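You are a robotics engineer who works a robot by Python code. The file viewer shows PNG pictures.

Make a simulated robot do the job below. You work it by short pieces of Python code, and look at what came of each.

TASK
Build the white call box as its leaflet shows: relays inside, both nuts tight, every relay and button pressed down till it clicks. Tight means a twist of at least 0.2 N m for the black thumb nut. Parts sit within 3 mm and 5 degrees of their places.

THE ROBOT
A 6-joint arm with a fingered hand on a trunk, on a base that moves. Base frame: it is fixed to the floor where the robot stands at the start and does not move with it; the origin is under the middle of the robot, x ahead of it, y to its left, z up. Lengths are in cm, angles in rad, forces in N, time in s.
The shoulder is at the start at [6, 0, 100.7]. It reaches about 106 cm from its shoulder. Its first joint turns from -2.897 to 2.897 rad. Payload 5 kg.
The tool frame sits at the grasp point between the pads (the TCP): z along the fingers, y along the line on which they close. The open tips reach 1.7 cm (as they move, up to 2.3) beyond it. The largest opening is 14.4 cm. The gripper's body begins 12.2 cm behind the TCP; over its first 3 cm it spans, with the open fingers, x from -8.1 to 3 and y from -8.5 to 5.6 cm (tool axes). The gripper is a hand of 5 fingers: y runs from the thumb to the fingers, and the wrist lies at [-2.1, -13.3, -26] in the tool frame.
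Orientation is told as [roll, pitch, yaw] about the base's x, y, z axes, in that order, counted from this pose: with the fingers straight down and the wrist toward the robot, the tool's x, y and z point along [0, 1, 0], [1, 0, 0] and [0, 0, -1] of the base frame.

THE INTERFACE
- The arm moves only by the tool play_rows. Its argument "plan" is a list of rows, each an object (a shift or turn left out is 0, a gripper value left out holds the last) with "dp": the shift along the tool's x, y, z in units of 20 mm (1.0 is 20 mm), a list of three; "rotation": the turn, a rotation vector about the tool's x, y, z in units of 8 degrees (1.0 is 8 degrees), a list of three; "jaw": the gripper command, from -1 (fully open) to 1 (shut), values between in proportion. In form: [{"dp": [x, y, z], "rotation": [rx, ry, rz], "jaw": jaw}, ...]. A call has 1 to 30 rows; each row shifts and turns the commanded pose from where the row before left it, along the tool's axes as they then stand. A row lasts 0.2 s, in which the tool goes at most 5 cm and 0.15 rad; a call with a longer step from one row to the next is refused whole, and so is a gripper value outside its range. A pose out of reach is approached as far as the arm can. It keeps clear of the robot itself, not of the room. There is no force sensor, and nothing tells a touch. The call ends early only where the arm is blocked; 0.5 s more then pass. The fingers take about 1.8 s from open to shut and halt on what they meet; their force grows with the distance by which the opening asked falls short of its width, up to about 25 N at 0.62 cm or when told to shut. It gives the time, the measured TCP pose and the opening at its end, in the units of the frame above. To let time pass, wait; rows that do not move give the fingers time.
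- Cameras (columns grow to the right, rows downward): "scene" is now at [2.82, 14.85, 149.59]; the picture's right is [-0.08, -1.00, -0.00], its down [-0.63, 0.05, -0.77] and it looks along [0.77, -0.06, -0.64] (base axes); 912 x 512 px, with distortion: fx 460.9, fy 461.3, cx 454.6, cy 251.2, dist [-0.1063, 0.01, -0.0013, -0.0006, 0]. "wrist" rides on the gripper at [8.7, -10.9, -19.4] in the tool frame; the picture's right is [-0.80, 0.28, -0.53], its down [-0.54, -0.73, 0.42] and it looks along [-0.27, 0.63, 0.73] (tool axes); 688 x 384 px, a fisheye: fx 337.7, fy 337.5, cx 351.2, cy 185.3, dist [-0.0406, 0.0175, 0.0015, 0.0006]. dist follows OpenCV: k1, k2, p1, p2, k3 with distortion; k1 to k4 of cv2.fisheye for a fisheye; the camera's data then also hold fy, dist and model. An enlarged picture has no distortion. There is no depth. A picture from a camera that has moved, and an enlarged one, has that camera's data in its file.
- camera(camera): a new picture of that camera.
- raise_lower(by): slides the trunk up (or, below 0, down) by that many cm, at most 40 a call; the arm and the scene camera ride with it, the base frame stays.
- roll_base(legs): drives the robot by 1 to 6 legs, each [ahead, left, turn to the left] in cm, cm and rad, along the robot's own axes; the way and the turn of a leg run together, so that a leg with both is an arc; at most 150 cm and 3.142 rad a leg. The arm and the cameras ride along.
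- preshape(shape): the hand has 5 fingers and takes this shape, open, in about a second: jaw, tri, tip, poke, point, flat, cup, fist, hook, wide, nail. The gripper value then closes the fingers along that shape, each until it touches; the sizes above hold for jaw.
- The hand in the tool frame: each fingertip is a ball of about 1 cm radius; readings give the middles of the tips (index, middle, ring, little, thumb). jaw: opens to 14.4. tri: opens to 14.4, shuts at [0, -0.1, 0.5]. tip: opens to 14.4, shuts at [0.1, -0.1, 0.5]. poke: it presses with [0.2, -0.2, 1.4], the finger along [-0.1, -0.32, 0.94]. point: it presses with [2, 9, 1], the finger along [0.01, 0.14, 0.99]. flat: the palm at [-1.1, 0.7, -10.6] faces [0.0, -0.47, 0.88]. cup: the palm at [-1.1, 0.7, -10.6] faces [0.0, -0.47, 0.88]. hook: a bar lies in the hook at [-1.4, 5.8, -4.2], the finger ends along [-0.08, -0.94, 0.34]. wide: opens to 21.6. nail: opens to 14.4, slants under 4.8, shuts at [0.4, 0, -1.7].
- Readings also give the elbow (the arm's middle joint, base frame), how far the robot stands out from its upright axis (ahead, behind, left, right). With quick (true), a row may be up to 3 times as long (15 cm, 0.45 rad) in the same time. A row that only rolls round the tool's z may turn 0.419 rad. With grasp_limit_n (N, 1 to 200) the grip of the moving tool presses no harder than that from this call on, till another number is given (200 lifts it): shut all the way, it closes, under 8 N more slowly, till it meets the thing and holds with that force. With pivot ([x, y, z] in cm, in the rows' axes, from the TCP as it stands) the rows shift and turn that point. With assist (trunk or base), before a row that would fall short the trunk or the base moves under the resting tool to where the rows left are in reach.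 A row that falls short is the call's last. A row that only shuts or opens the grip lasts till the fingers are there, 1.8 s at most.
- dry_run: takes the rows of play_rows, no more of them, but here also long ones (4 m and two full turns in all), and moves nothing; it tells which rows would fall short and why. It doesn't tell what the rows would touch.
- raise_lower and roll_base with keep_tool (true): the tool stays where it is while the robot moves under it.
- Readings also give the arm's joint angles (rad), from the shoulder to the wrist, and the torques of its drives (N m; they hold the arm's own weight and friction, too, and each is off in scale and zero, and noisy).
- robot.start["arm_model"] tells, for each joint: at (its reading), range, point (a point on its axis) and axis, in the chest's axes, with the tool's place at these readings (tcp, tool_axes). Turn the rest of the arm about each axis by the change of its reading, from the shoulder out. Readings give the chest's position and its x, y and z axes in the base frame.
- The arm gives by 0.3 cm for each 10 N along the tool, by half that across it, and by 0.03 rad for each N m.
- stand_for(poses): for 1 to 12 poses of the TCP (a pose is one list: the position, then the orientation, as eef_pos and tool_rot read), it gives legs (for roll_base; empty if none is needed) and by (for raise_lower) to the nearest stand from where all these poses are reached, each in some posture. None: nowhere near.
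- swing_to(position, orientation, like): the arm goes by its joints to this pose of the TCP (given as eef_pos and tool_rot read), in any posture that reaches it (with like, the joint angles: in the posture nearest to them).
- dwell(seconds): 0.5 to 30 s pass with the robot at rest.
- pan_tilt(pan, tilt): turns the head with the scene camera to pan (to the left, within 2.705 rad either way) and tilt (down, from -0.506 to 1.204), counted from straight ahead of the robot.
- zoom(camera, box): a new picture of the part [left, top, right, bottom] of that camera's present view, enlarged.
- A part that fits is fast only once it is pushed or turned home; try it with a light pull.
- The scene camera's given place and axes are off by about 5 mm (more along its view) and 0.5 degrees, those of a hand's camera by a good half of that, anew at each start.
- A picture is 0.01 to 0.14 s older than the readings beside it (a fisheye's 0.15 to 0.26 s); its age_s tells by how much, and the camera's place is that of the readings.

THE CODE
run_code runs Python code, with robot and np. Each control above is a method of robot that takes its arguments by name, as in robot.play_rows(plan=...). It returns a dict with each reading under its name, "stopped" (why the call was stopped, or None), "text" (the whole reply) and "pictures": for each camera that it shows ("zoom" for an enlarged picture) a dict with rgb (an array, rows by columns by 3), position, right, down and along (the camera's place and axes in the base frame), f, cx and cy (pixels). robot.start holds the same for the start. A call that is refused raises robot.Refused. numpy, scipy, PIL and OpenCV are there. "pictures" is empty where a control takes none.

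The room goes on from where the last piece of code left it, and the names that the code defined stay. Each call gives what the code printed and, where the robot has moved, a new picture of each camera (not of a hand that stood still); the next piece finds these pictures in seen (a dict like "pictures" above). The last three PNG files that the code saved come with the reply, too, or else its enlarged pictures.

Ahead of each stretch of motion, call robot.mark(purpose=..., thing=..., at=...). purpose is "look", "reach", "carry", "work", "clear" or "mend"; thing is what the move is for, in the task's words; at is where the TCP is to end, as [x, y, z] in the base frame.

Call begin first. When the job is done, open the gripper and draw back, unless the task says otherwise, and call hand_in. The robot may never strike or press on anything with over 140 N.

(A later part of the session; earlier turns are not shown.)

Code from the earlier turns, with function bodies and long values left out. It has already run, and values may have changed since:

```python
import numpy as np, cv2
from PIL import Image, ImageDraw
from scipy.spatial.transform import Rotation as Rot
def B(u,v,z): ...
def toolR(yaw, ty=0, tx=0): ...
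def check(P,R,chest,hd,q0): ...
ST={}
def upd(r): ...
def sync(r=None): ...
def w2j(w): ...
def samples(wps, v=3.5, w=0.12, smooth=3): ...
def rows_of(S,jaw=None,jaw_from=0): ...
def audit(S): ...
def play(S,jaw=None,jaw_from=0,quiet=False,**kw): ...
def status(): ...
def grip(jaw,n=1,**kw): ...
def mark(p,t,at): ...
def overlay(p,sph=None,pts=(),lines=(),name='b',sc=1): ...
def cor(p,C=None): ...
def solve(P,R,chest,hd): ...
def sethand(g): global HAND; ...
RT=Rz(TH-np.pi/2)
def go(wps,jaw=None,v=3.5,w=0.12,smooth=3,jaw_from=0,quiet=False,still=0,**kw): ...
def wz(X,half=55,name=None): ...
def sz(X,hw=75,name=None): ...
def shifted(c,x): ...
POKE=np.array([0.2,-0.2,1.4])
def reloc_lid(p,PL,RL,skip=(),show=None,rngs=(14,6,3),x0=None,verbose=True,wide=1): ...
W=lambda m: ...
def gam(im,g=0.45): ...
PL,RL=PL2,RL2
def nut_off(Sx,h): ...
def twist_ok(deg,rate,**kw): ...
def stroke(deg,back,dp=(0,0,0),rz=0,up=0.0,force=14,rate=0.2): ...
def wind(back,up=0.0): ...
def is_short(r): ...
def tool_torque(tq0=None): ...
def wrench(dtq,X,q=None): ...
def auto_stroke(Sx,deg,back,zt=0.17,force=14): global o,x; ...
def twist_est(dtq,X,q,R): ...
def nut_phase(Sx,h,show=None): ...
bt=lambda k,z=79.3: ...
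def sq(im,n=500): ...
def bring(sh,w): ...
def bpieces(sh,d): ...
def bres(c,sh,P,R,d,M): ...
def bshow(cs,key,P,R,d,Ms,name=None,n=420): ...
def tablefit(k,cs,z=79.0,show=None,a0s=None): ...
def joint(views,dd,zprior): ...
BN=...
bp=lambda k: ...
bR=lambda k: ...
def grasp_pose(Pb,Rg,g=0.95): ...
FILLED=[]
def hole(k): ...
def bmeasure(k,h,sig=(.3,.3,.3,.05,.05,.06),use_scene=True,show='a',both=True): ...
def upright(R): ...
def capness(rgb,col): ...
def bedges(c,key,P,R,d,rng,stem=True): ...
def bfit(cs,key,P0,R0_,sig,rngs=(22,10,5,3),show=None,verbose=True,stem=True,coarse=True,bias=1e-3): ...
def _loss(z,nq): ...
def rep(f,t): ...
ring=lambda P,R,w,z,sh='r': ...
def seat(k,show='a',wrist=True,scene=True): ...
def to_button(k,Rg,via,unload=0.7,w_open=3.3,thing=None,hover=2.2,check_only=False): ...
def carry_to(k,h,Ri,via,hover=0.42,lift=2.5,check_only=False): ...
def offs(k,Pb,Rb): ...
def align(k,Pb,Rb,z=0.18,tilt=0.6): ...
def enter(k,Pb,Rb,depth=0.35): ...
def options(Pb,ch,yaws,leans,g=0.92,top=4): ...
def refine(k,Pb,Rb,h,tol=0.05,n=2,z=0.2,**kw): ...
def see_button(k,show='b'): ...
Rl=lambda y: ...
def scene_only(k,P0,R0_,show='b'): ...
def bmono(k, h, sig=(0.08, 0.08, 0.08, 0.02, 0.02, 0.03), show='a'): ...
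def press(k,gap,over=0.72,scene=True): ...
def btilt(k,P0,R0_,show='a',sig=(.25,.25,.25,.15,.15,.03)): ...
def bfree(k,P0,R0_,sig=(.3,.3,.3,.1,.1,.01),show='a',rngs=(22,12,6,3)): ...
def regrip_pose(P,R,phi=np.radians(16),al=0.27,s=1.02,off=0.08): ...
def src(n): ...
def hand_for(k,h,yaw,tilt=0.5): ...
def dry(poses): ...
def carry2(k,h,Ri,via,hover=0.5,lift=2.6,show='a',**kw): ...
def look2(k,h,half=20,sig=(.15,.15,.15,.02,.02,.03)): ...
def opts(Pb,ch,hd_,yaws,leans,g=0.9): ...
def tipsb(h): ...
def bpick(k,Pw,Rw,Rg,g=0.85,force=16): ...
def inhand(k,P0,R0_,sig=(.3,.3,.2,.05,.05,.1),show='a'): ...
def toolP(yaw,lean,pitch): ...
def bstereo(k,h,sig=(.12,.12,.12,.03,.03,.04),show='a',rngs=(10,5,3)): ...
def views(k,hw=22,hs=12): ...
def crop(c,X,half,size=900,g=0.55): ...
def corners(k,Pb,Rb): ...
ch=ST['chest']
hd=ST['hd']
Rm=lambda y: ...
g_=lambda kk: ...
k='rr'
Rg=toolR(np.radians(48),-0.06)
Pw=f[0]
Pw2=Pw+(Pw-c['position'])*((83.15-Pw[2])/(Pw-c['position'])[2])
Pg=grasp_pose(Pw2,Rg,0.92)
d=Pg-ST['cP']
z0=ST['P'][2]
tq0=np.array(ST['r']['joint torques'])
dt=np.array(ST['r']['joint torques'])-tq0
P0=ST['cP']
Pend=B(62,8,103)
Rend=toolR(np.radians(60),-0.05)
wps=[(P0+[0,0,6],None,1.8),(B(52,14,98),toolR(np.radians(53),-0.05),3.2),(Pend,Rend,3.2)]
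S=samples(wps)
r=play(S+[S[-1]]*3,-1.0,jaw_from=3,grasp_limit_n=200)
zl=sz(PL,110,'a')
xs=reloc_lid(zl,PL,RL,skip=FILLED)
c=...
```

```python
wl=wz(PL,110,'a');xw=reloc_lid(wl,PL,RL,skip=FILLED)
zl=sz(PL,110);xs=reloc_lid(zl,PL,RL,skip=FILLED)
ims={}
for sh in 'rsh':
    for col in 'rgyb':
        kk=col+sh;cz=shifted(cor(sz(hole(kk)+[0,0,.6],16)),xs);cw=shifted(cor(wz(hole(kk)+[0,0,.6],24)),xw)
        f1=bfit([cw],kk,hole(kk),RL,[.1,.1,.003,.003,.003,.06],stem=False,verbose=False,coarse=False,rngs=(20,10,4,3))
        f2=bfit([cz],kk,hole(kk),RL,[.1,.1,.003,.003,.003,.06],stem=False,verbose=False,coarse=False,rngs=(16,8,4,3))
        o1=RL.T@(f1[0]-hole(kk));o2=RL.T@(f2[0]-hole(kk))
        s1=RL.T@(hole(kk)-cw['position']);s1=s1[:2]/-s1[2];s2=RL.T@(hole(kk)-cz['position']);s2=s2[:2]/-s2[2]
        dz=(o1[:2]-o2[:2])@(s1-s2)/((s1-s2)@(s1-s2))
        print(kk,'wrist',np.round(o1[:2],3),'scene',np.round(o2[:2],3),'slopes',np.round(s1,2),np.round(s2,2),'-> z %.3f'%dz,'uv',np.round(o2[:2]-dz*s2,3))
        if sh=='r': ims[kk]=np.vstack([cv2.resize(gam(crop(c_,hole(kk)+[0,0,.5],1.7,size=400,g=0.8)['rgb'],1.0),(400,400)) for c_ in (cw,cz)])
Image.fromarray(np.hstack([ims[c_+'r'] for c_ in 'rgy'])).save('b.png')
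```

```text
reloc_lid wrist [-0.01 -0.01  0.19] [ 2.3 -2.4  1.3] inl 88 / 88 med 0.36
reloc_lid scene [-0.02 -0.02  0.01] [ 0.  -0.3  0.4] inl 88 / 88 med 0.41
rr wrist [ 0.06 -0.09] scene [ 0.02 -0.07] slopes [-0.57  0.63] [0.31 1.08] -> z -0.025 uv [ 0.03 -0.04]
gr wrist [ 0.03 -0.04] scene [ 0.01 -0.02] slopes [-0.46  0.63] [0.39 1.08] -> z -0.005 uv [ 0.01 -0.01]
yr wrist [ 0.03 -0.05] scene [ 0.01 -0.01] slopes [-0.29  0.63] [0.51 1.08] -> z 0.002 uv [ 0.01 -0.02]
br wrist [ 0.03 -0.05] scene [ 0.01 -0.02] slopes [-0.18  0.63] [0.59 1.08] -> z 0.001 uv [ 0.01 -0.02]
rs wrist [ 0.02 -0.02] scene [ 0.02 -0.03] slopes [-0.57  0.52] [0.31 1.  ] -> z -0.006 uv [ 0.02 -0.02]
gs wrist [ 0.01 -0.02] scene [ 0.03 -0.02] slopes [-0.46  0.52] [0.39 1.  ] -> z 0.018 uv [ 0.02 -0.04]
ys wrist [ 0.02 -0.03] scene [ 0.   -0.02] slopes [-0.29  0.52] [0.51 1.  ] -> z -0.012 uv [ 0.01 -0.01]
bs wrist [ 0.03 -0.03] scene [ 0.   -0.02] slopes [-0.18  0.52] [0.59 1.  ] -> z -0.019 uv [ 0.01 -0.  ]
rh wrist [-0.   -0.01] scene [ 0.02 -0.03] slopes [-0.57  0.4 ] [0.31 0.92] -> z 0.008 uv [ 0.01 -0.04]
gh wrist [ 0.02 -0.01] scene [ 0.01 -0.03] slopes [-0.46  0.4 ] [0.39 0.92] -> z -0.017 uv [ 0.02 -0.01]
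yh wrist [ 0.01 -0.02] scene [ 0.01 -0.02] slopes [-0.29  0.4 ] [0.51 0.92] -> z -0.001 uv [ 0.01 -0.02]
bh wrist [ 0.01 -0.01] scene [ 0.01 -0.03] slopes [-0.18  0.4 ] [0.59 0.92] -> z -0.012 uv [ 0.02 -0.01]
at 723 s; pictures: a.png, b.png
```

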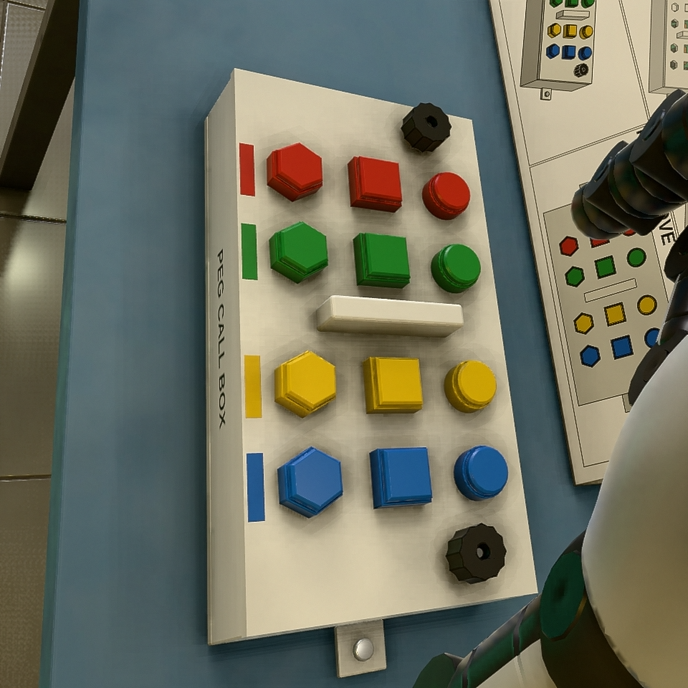

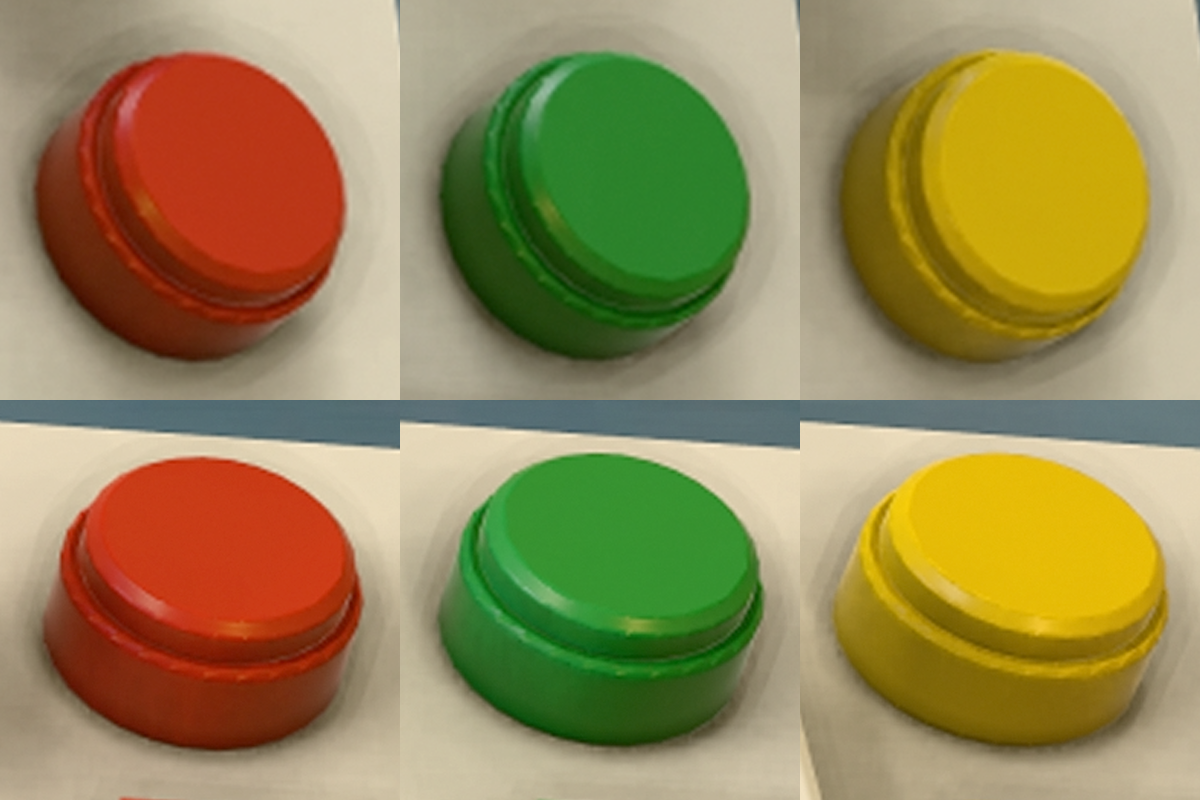

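```python
print(POKE)
dF=np.array([-0.1,-0.32,0.94]);dF/=np.linalg.norm(dF)
def pokeR(yaw,frac=1.0):
    R=toolR(np.radians(yaw));a=np.cross(R@dF,[0,0,-1.]);return Rot.from_rotvec(a/np.linalg.norm(a)*np.arcsin(np.linalg.norm(a))*frac).as_matrix()@R
order=['br','yr','gr','rr','rs','gs','ys','bs','bh','yh','gh','rh']
sethand(2.0)
for yaw in (60,75):
  for fr in (1.0,0.6):
    R=pokeR(yaw,fr);ms=[];lf=[]
    for kk in order:
        P=hole(kk)+[0,0,0.0]-R@np.array([0.2,-0.2,1.4]);q=solve(P,R,ch,hd);c=check(P,R,ch,hd,q);ms.append(c['m']);lf.append(c['leaf'][0])
    print(yaw,fr,'margin',min(ms),'leaf',min(lf),np.round(q,2))
def snap():
    zl=sz(PL,110);xs=reloc_lid(zl,PL,RL,skip=FILLED,verbose=False);return xs
XS0=snap()
def where(kk,xs=None):
    cz=shifted(cor(sz(hole(kk)+[0,0,.6],16)),XS0 if xs is None else xs)
    f=bfit([cz],kk,hole(kk),RL,[.1,.1,.003,.003,.003,.06],stem=False,verbose=False,coarse=False,rngs=(16,8,4,3))
    return np.r_[(RL.T@(f[0]-hole(kk)))[:2],Rot.from_matrix(RL.T@f[1]).as_euler('xyz',degrees=True)[2],len(f[2][0]['k'])]
W0={kk:where(kk) for kk in order}
np.set_printoptions(precision=3);print(W0);np.set_printoptions(precision=2)
```

```text
[ 0.2 -0.2  1.4]
60 1.0 margin 0.37 leaf 7.7 [ 0.61  0.12  0.    2.03  0.56  1.57 -2.44]
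60 0.6 margin 0.48 leaf 7.6 [ 0.55  0.06  0.    2.02  0.49  1.46 -2.3 ]
75 1.0 margin 0.16 leaf 7.2 [ 0.57  0.25  0.    1.85  0.35  1.81 -2.62]
75 0.6 margin 0.25 leaf 7.3 [ 0.52  0.18  0.    1.87  0.32  1.69 -2.51]
{'br': array([  0.011,  -0.018,   0.   , 114.   ]), 'yr': array([  0.013,  -0.015,  -0.   , 125.   ]), 'gr': array([  0.011,  -0.018,   0.   , 124.   ]), 'rr': array([  0.018,  -0.066,   0.   , 132.   ]), 'rs': array([  0.018,  -0.028,  -0.438, 130.   ]), 'gs': array([  0.028,  -0.024,   0.382, 124.   ]), 'ys': array([  0.005,  -0.023,   0.168, 138.   ]), 'bs': array([  0.002,  -0.022,  -0.095, 135.   ]), 'bh': array([  0.015,  -0.026,   1.075, 129.   ]), 'yh': array([  0.012,  -0.023,  -1.334, 130.   ]), 'gh': array([  0.01 ,  -0.026,   1.587, 132.   ]), 'rh': array([  0.016,  -0.027,  -0.748, 128.   ])}
at 723 s; pictures: 1870_zoom.png, 1872_zoom.png, 1874_zoom.png
```

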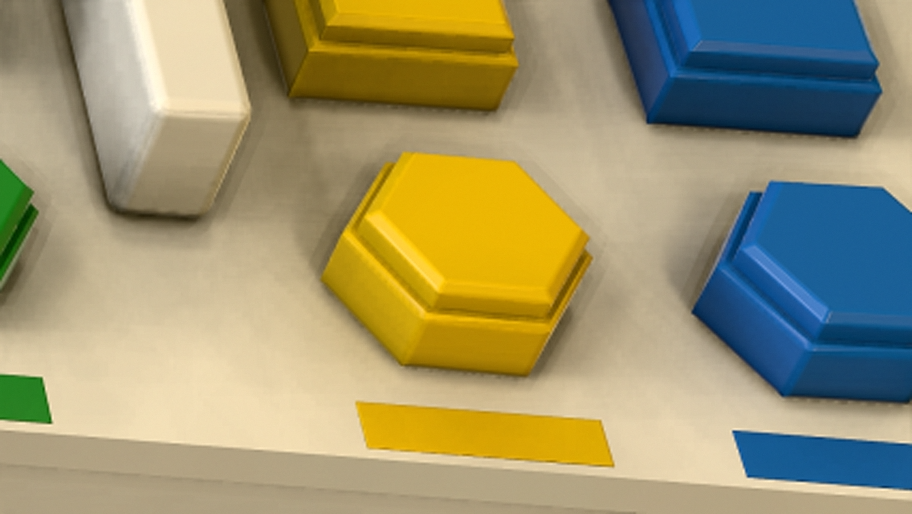

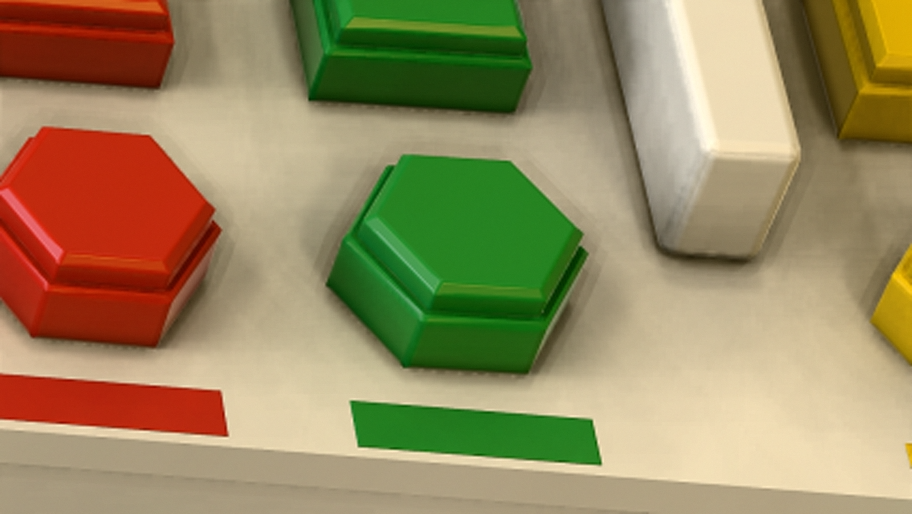

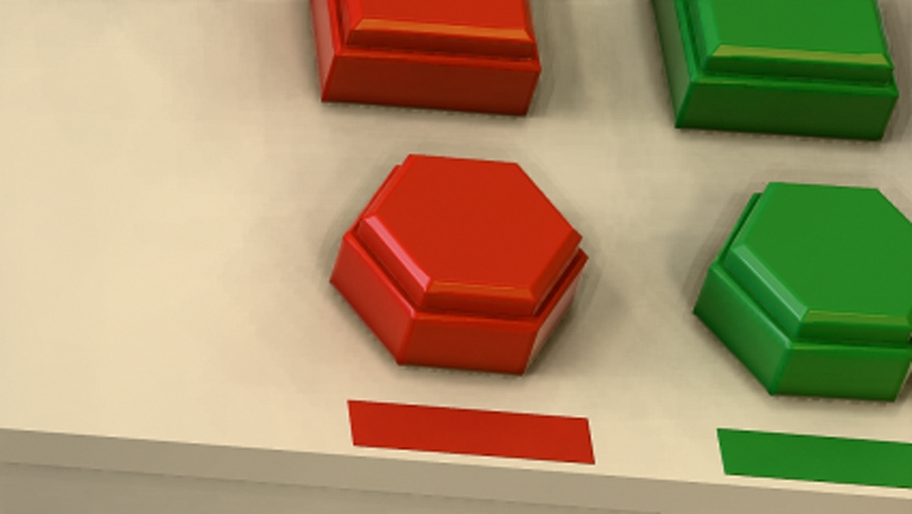

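```python
Rp=pokeR(60,0.7)
def pk(kk,hgt): return hole(kk)+RL@np.array([0,0,1.3])+[0,0,hgt]-Rp@POKE+OFF
OFF=np.zeros(3)
k='br';mark('reach',BN[k],pk(k,0))
r=robot.preshape(shape='poke');upd(r);print(r['fingertips'])
r=robot.dry_run(plan=rows_of([(pk(k,1.0),Rp)]+[(pk(kk,-1.6),Rp) for kk in order]));print(r['text'][:50]);assert r['text'].startswith('every row')
r=go([(pk(k,4.5),Rp,3.2),(pk(k,0.9),Rp,1.2)],still=2);print(is_short(r),r['fingertips'][0])
c=cor(wz(hole(k)+[0,0,.5],38))
f=bfit([c],k,hole(k),RL,[.3,.3,.1,1e-4,1e-4,.05],show=None,coarse=False,rngs=(30,12,5,3),stem=False)
print('cap in reading frame minus nominal',RT.T@(f[0]-hole(k)))
tip=ST['P']+ST['R']@np.array(r['fingertips'][0]);print('tip centre over cap',RL.T@(tip-f[0]))
overlay(cor(sz(hole(k)+[0,0,2],26)),sph=[(tip,1.0,'')],pts=[hole(k)+[0,0,1.3]],name='a');overlay(cor(wz(hole(k)+[0,0,2],50)),sph=[(tip,1.0,'')],pts=[f[0]+[0,0,1.3]],name='b');
```

```text
[[0.31, 0.5, 0.57], [-1.33, -0.51, -6.43], [-3.59, -1.08, -7.11], [-5.34, -1.29, -8.02], [1.51, 0.07, -5.62]]
every row is in reach
fingertips at the last pose,
t 727.1 T [59.91 18.59 86.6 ] err [ 0.04 -0.15 -0.2 ] rot [4. 2. 1.] gap 0.0 q [ 0.73  0.46  0.    1.46  0.31  1.79 -2.41] tq [0.07, -26.08, -0.19, -12.55, 2.68, 2.16, -0.03]
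[] [0.27, 0.14, 0.4]
br at [59.62 18.48 83.16] ang [0.02 0.09 0.29] [(66, 76, 0.47)] sd [0.03 0.05 0.07] [0. 0. 0.] bias [0.]
cap in reading frame minus nominal [ 0.12  0.06 -0.05]
tip centre over cap [-0.06 -0.03  3.11]
at 727 s; pictures: scene, wrist, a.png, b.png
```

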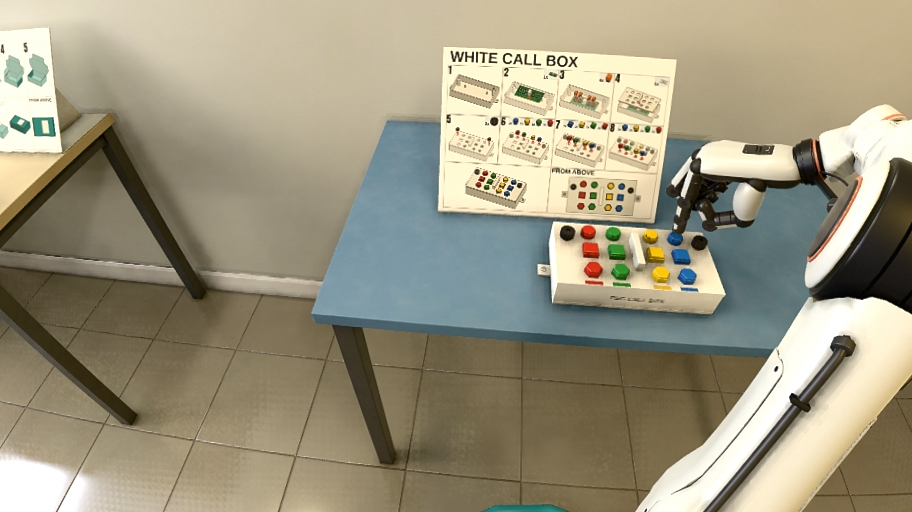

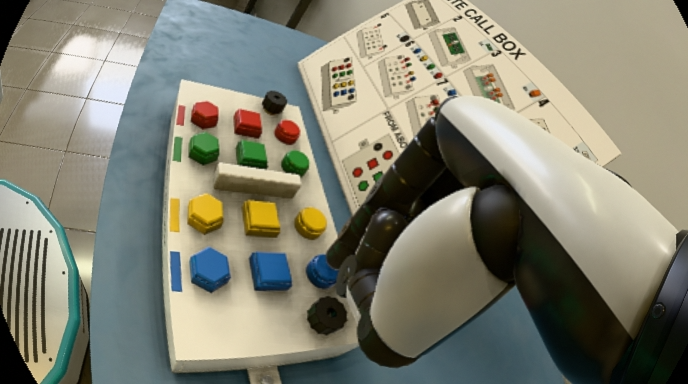

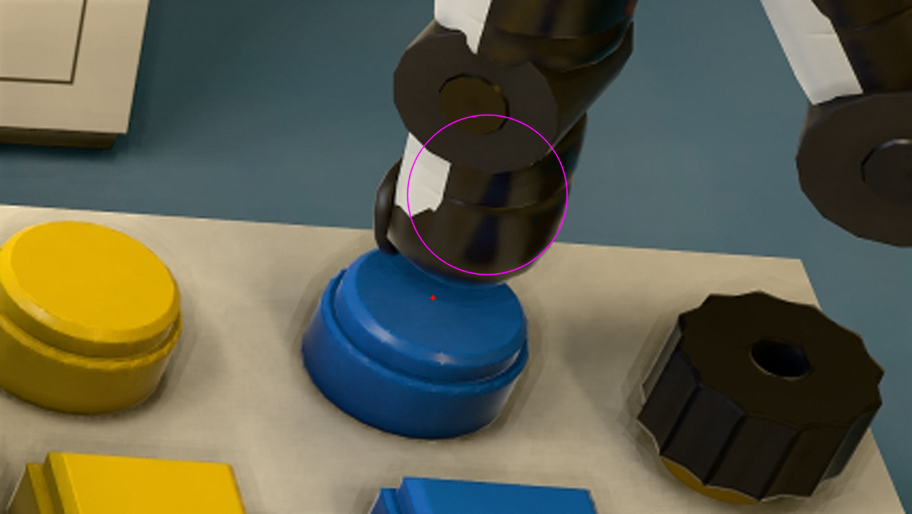

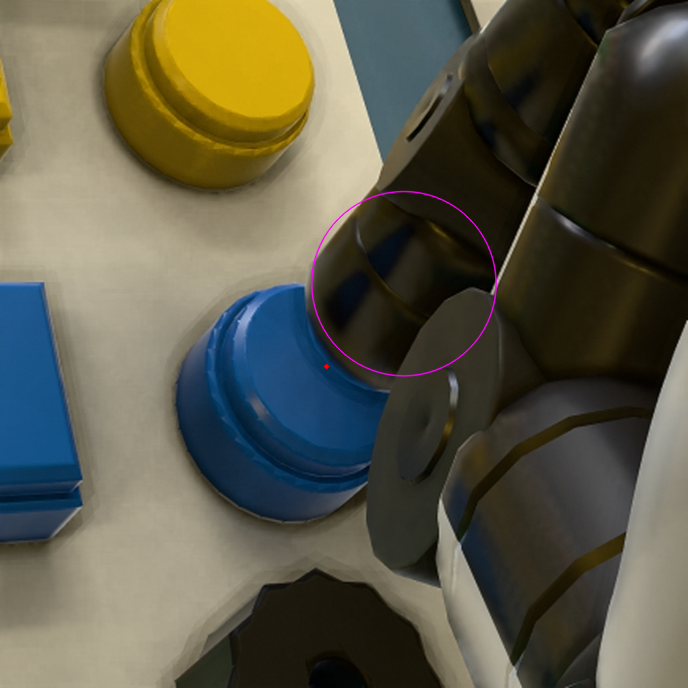

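```python
OFF=RT@np.array([0.06,0.03,0.0])
def poke(kk,nxt,over=1.3,show=None):
    tq=np.array(ST['r']['joint torques']);mark('work',BN[kk],pk(kk,0))
    r=go([(pk(kk,0.15),Rp,0.7),(pk(kk,-over),Rp,0.45)],still=1,quiet=True,smooth=1)
    F=RT.T@wrench(np.array(r['joint torques'])-tq,hole(kk))[0][:3]
    tip=RL.T@(ST['P']+ST['R']@np.array(r['fingertips'][0])-hole(kk))
    print(kk,'F',F,'tip',tip,r['fingertips'][0],r['stopped'],is_short(r))
    if show: sz(hole(kk)+[0,0,1.5],24,show)
    if nxt:
        mark('reach',BN[nxt],pk(nxt,0))
        cross=(hole(kk)-PL)@RL[:,0]*((hole(nxt)-PL)@RL[:,0])<0;up=1.7 if cross else 1.15
        go([(pk(kk,up),Rp,1.1),(pk(nxt,up),Rp,2.2),(pk(nxt,0.9),Rp,1.0)],still=1,quiet=True)
    return F
poke('br','yr',show='a')
np.set_printoptions(precision=3);print(where('br'),W0['br']);np.set_printoptions(precision=2)
sz(hole('br')+[0,0,1.5],24,'b');
```

```text
br F [ -1.01   0.91 -30.22] tip [ 0.08 -0.09  2.42] [0.36, -0.08, 0.41] None []
[  0.02   -0.015   0.    112.   ] [  0.011  -0.018   0.    114.   ]
at 731 s; pictures: scene, wrist, a.png, b.png
```

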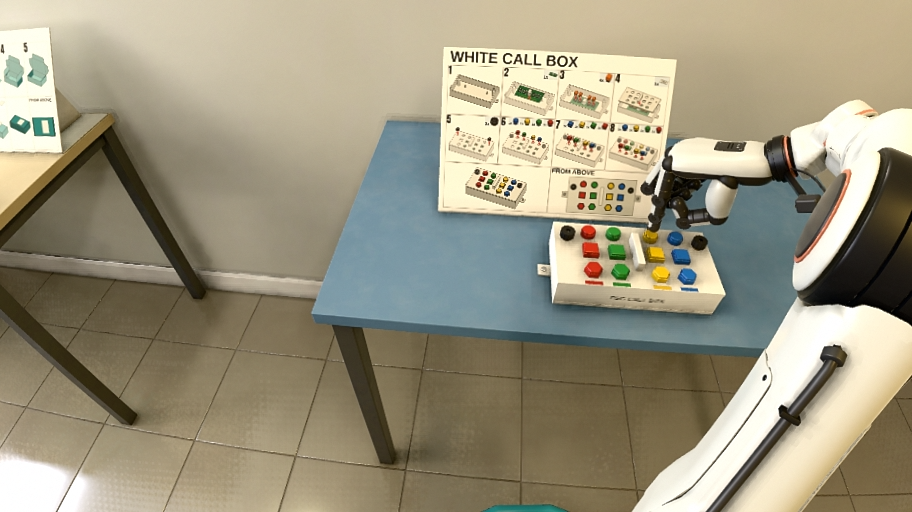

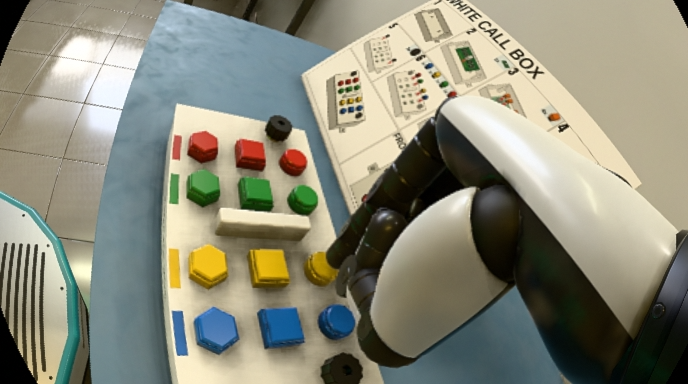

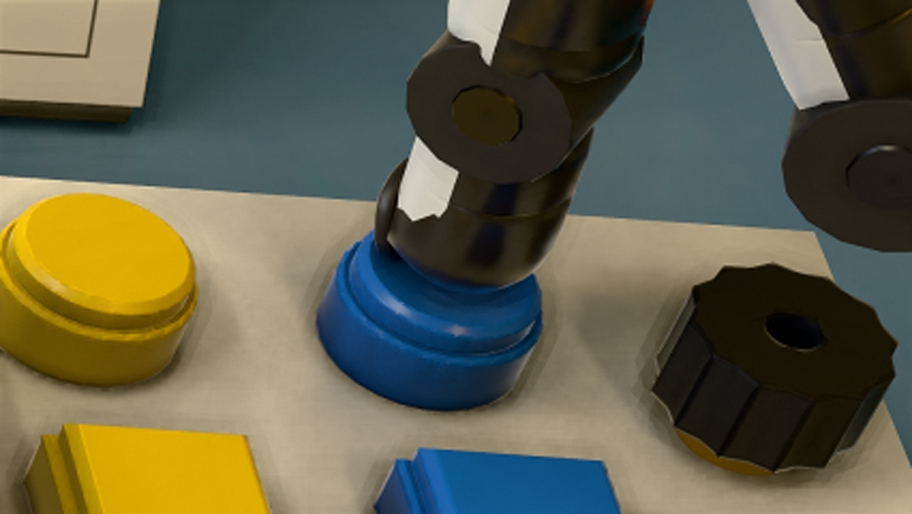

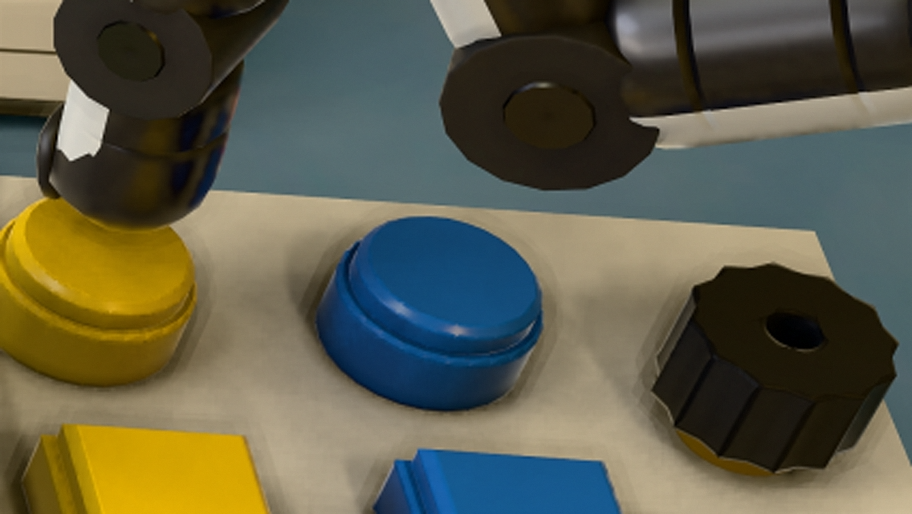

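```python
for a_,b_ in (('yr','gr'),('gr','rr'),('rr','rs')):
    F=poke(a_,b_,over=1.2,show='a' if a_=='rr' else None)
    if F[2]>-15 or ST['r']['stopped']: print('weak or stopped');break
np.set_printoptions(precision=3)
for kk in ('br','yr','gr','rr'): print(kk,where(kk),W0[kk])
np.set_printoptions(precision=2)
```

```text
yr F [ -0.79   2.66 -27.18] tip [0.04 0.1  2.48] [0.24, -0.07, 0.41] None []
gr F [ -0.63   0.13 -24.67] tip [0.13 0.19 2.31] [0.27, -0.05, 0.4] None []
rr F [  0.37   3.98 -24.13] tip [ 0.06 -0.1   2.28] [0.32, -0.11, 0.38] None []
br [  0.018  -0.002   0.    107.   ] [  0.011  -0.018   0.    114.   ]
yr [ 0.032  0.043 -0.    54.   ] [  0.013  -0.015  -0.    125.   ]
gr [ 0.031 -0.012  0.    65.   ] [  0.011  -0.018   0.    124.   ]
rr [ 0.028 -0.005  0.    65.   ] [  0.018  -0.066   0.    132.   ]
at 741 s; pictures: scene, wrist, a.png
```

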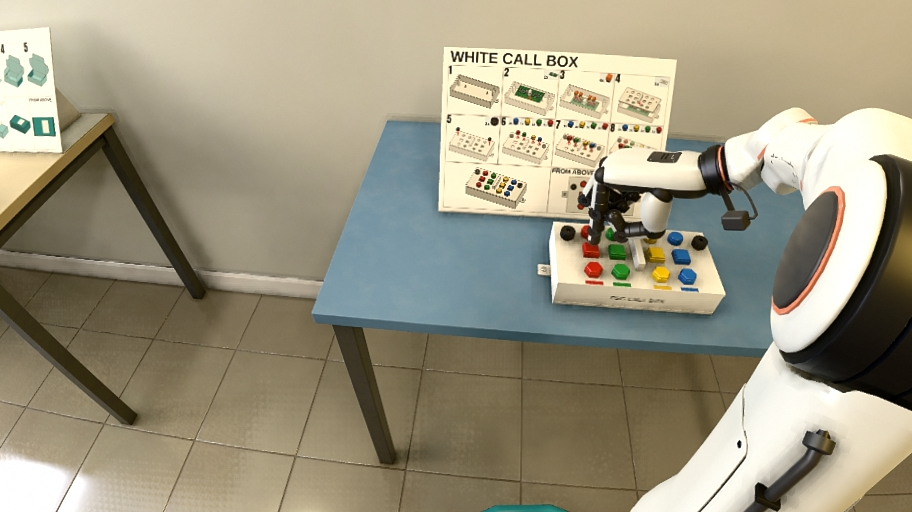

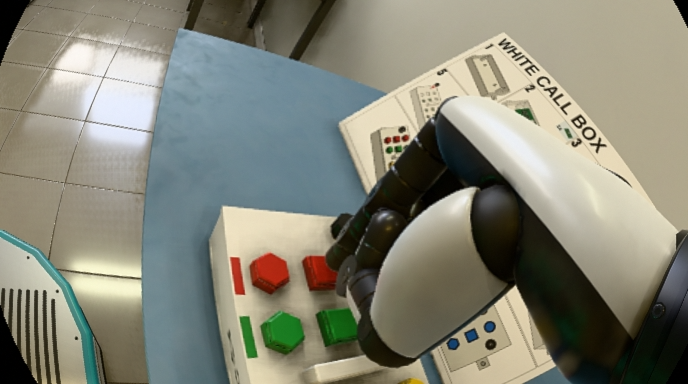

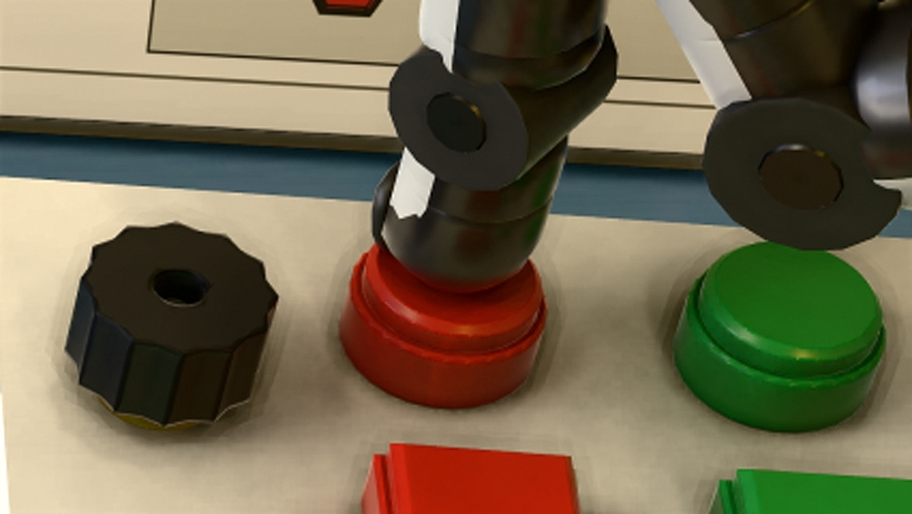

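```python
seq=['rs','gs','ys','bs','bh','yh','gh','rh']
for a_,b_ in zip(seq,seq[1:]+[None]):
    F=poke(a_,b_,over=1.25,show={'gs':'b','rh':'a'}.get(a_))
    if F[2]>-15 or ST['r']['stopped']: print('weak or stopped');break
```

```text
rs F [  1.58   0.02 -26.82] tip [-0.03  0.09  2.4 ] [0.29, -0.11, 0.4] None []
gs F [ -0.55   0.42 -27.04] tip [ 0.43 -0.18  2.44] [0.43, -0.29, 0.27] None []
ys F [  0.82   1.04 -30.82] tip [0.09 0.2  2.43] [0.29, -0.05, 0.45] None []
bs F [ -0.36  -0.32 -30.87] tip [0.31 0.04 2.46] [0.42, -0.13, 0.35] None []
bh F [ -3.02  -0.34 -31.22] tip [0.28 0.12 2.22] [0.31, -0.16, 0.44] None []
yh F [  1.32   2.08 -35.58] tip [0.25 0.02 2.53] [0.38, -0.11, 0.37] None []
gh F [  2.25   1.8  -33.17] tip [0.09 0.09 2.49] [0.26, 0.0, 0.36] None []
rh F [ -2.49   0.04 -31.56] tip [0.19 0.02 2.28] [0.3, -0.12, 0.44] None []
at 767 s; pictures: scene, wrist, b.png, a.png
```

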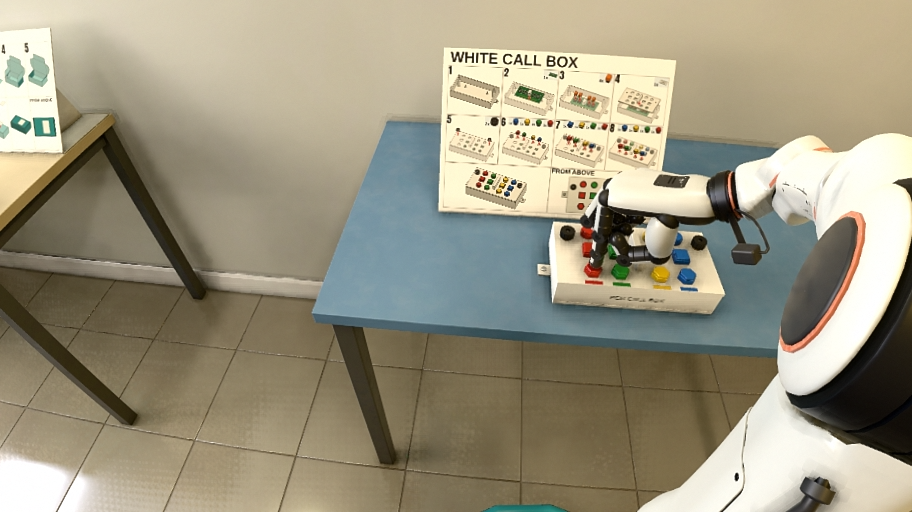

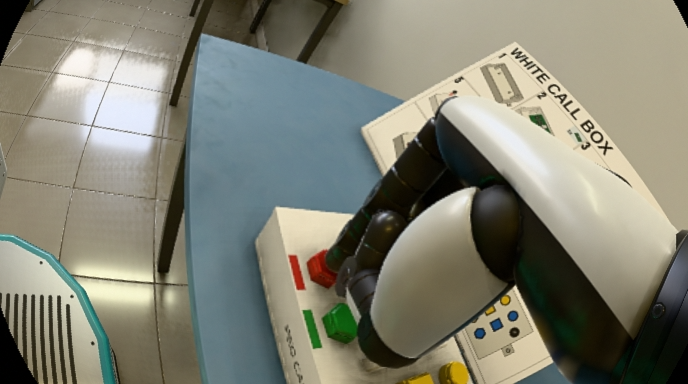

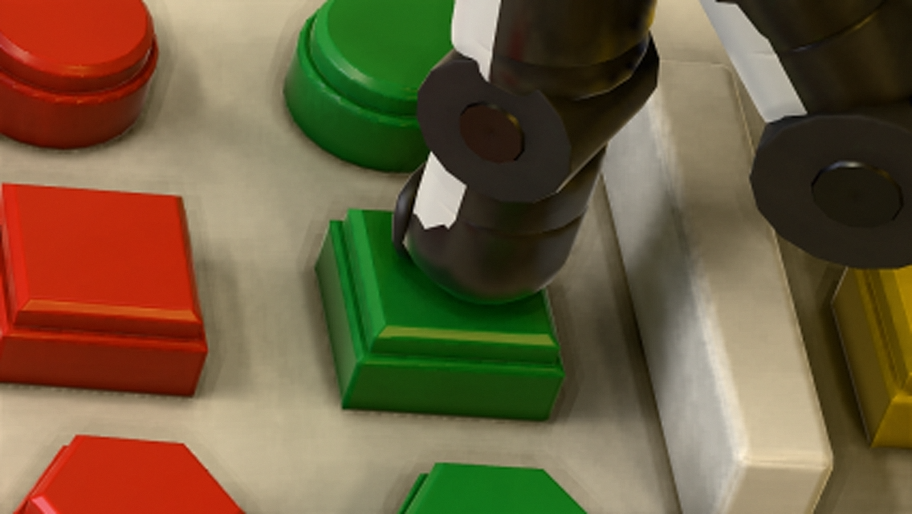

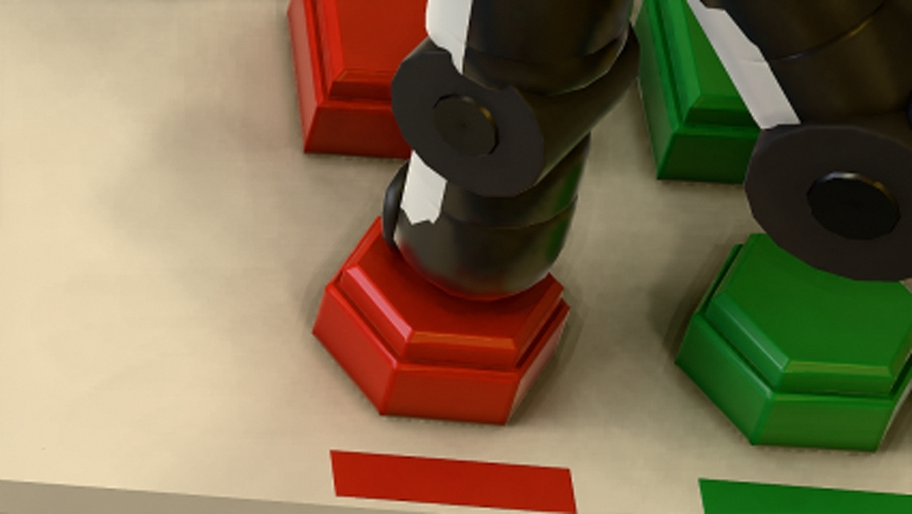

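```python
P0=ST['cP'];Pend=B(62,8,103);Rend=toolR(np.radians(60),-0.05)
wps=[(P0+[0,0,2.2],None,1.1),(P0+[0,0,7],None,2.4),(B(53,9,99),None,3.2),(Pend,Rend,3.2)]
r=robot.dry_run(plan=rows_of([(p,r_ if r_ is not None else ST['cR']) for p,r_,_ in wps]));assert r['text'].startswith('every row')
mark('clear',BN['rh'],Pend)
r=go(wps);print(is_short(r))
r=robot.preshape(shape='jaw');upd(r);print(r['finger_gap'])
XS1=snap()
np.set_printoptions(precision=3)
for kk in order: print(kk,where(kk,XS1),W0[kk])
np.set_printoptions(precision=2)
sz(PL,110,'a');wz(PL,110,'b');
ims=[crop(cor(sz(PL+RL@np.array([s*11.2,3.0,0.8]),16)),PL+RL@np.array([s*11.2,3.0,0.8]),2.2,size=500,g=0.6)['rgb'] for s in(-1,1)]
Image.fromarray(np.hstack(ims)).save('c.png')
```

```text
t 770.0 T [ 62.28   7.94 102.74] err [ 0.04 -0.28 -0.26] rot [ 6.  4. -2.] gap 0.0 q [ 0.8   0.1   0.    1.44 -0.03  2.04 -2.4 ] tq [-0.23, -19.03, -0.26, -13.08, 2.22, 1.54, 0.01]
[]
13.21
br [  0.006  -0.016   0.    113.   ] [  0.011  -0.018   0.    114.   ]
yr [  0.008  -0.015  -0.    125.   ] [  0.013  -0.015  -0.    125.   ]
gr [  0.008  -0.018   0.    124.   ] [  0.011  -0.018   0.    124.   ]
rr [  0.006  -0.019   0.    132.   ] [  0.018  -0.066   0.    132.   ]
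rs [  0.015  -0.027  -0.461 130.   ] [  0.018  -0.028  -0.438 130.   ]
gs [  0.024  -0.023   0.347 124.   ] [  0.028  -0.024   0.382 124.   ]
ys [  0.017  -0.017  -0.522 140.   ] [  0.005  -0.023   0.168 138.   ]
bs [  0.026  -0.02   -0.056 134.   ] [  0.002  -0.022  -0.095 135.   ]
bh [  0.011  -0.024   1.053 129.   ] [  0.015  -0.026   1.075 129.   ]
yh [  0.008  -0.021  -1.328 130.   ] [  0.012  -0.023  -1.334 130.   ]
gh [  0.011  -0.026   1.503 128.   ] [  0.01   -0.026   1.587 132.   ]
rh [  0.014  -0.027  -0.654 128.   ] [  0.016  -0.027  -0.748 128.   ]
at 771 s; pictures: scene, wrist, a.png, b.png, c.png
```

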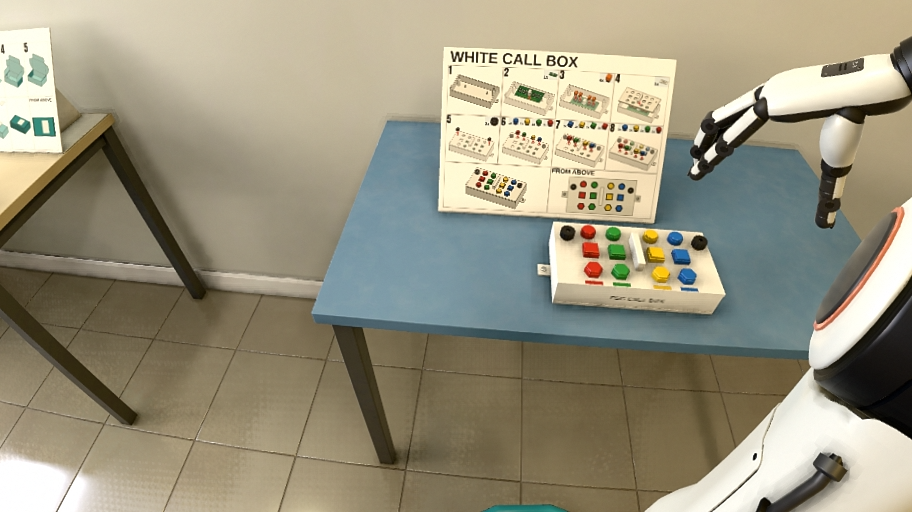

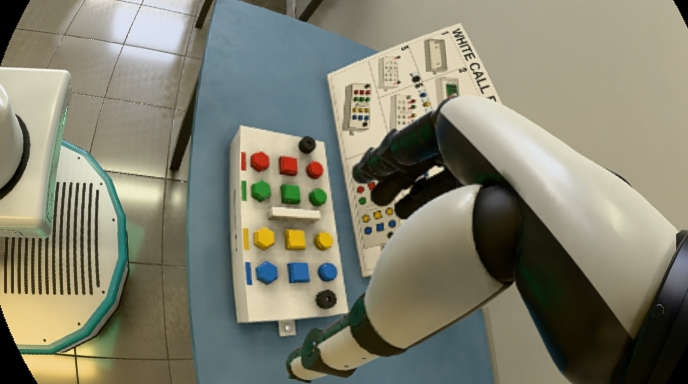

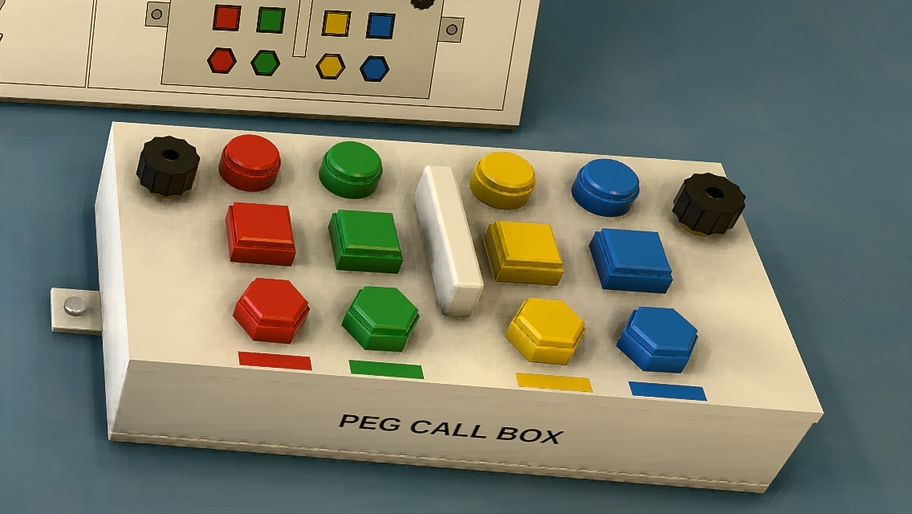

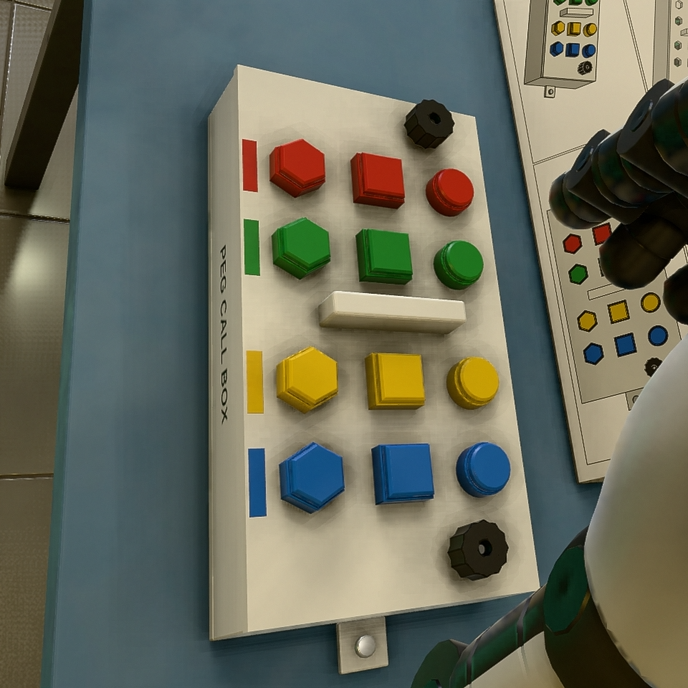

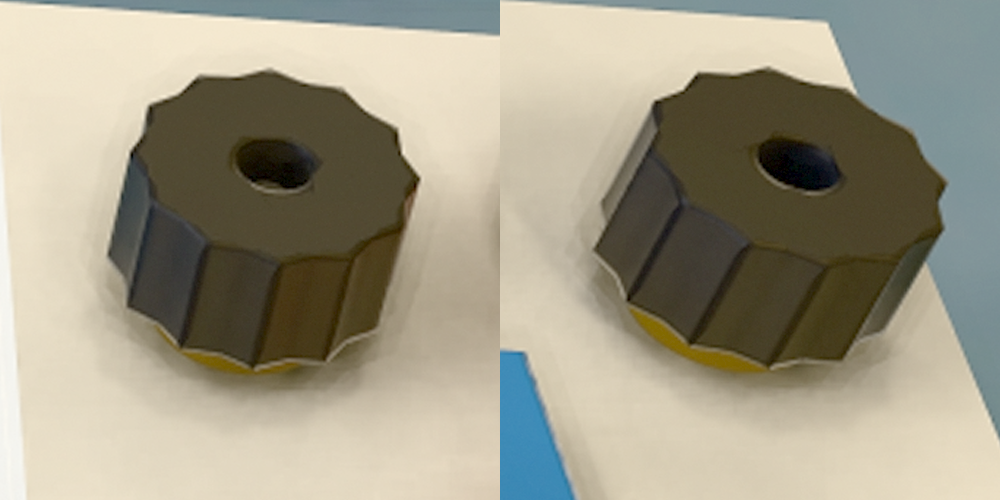

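Request:
hand_in()

```text
Handed in.
```

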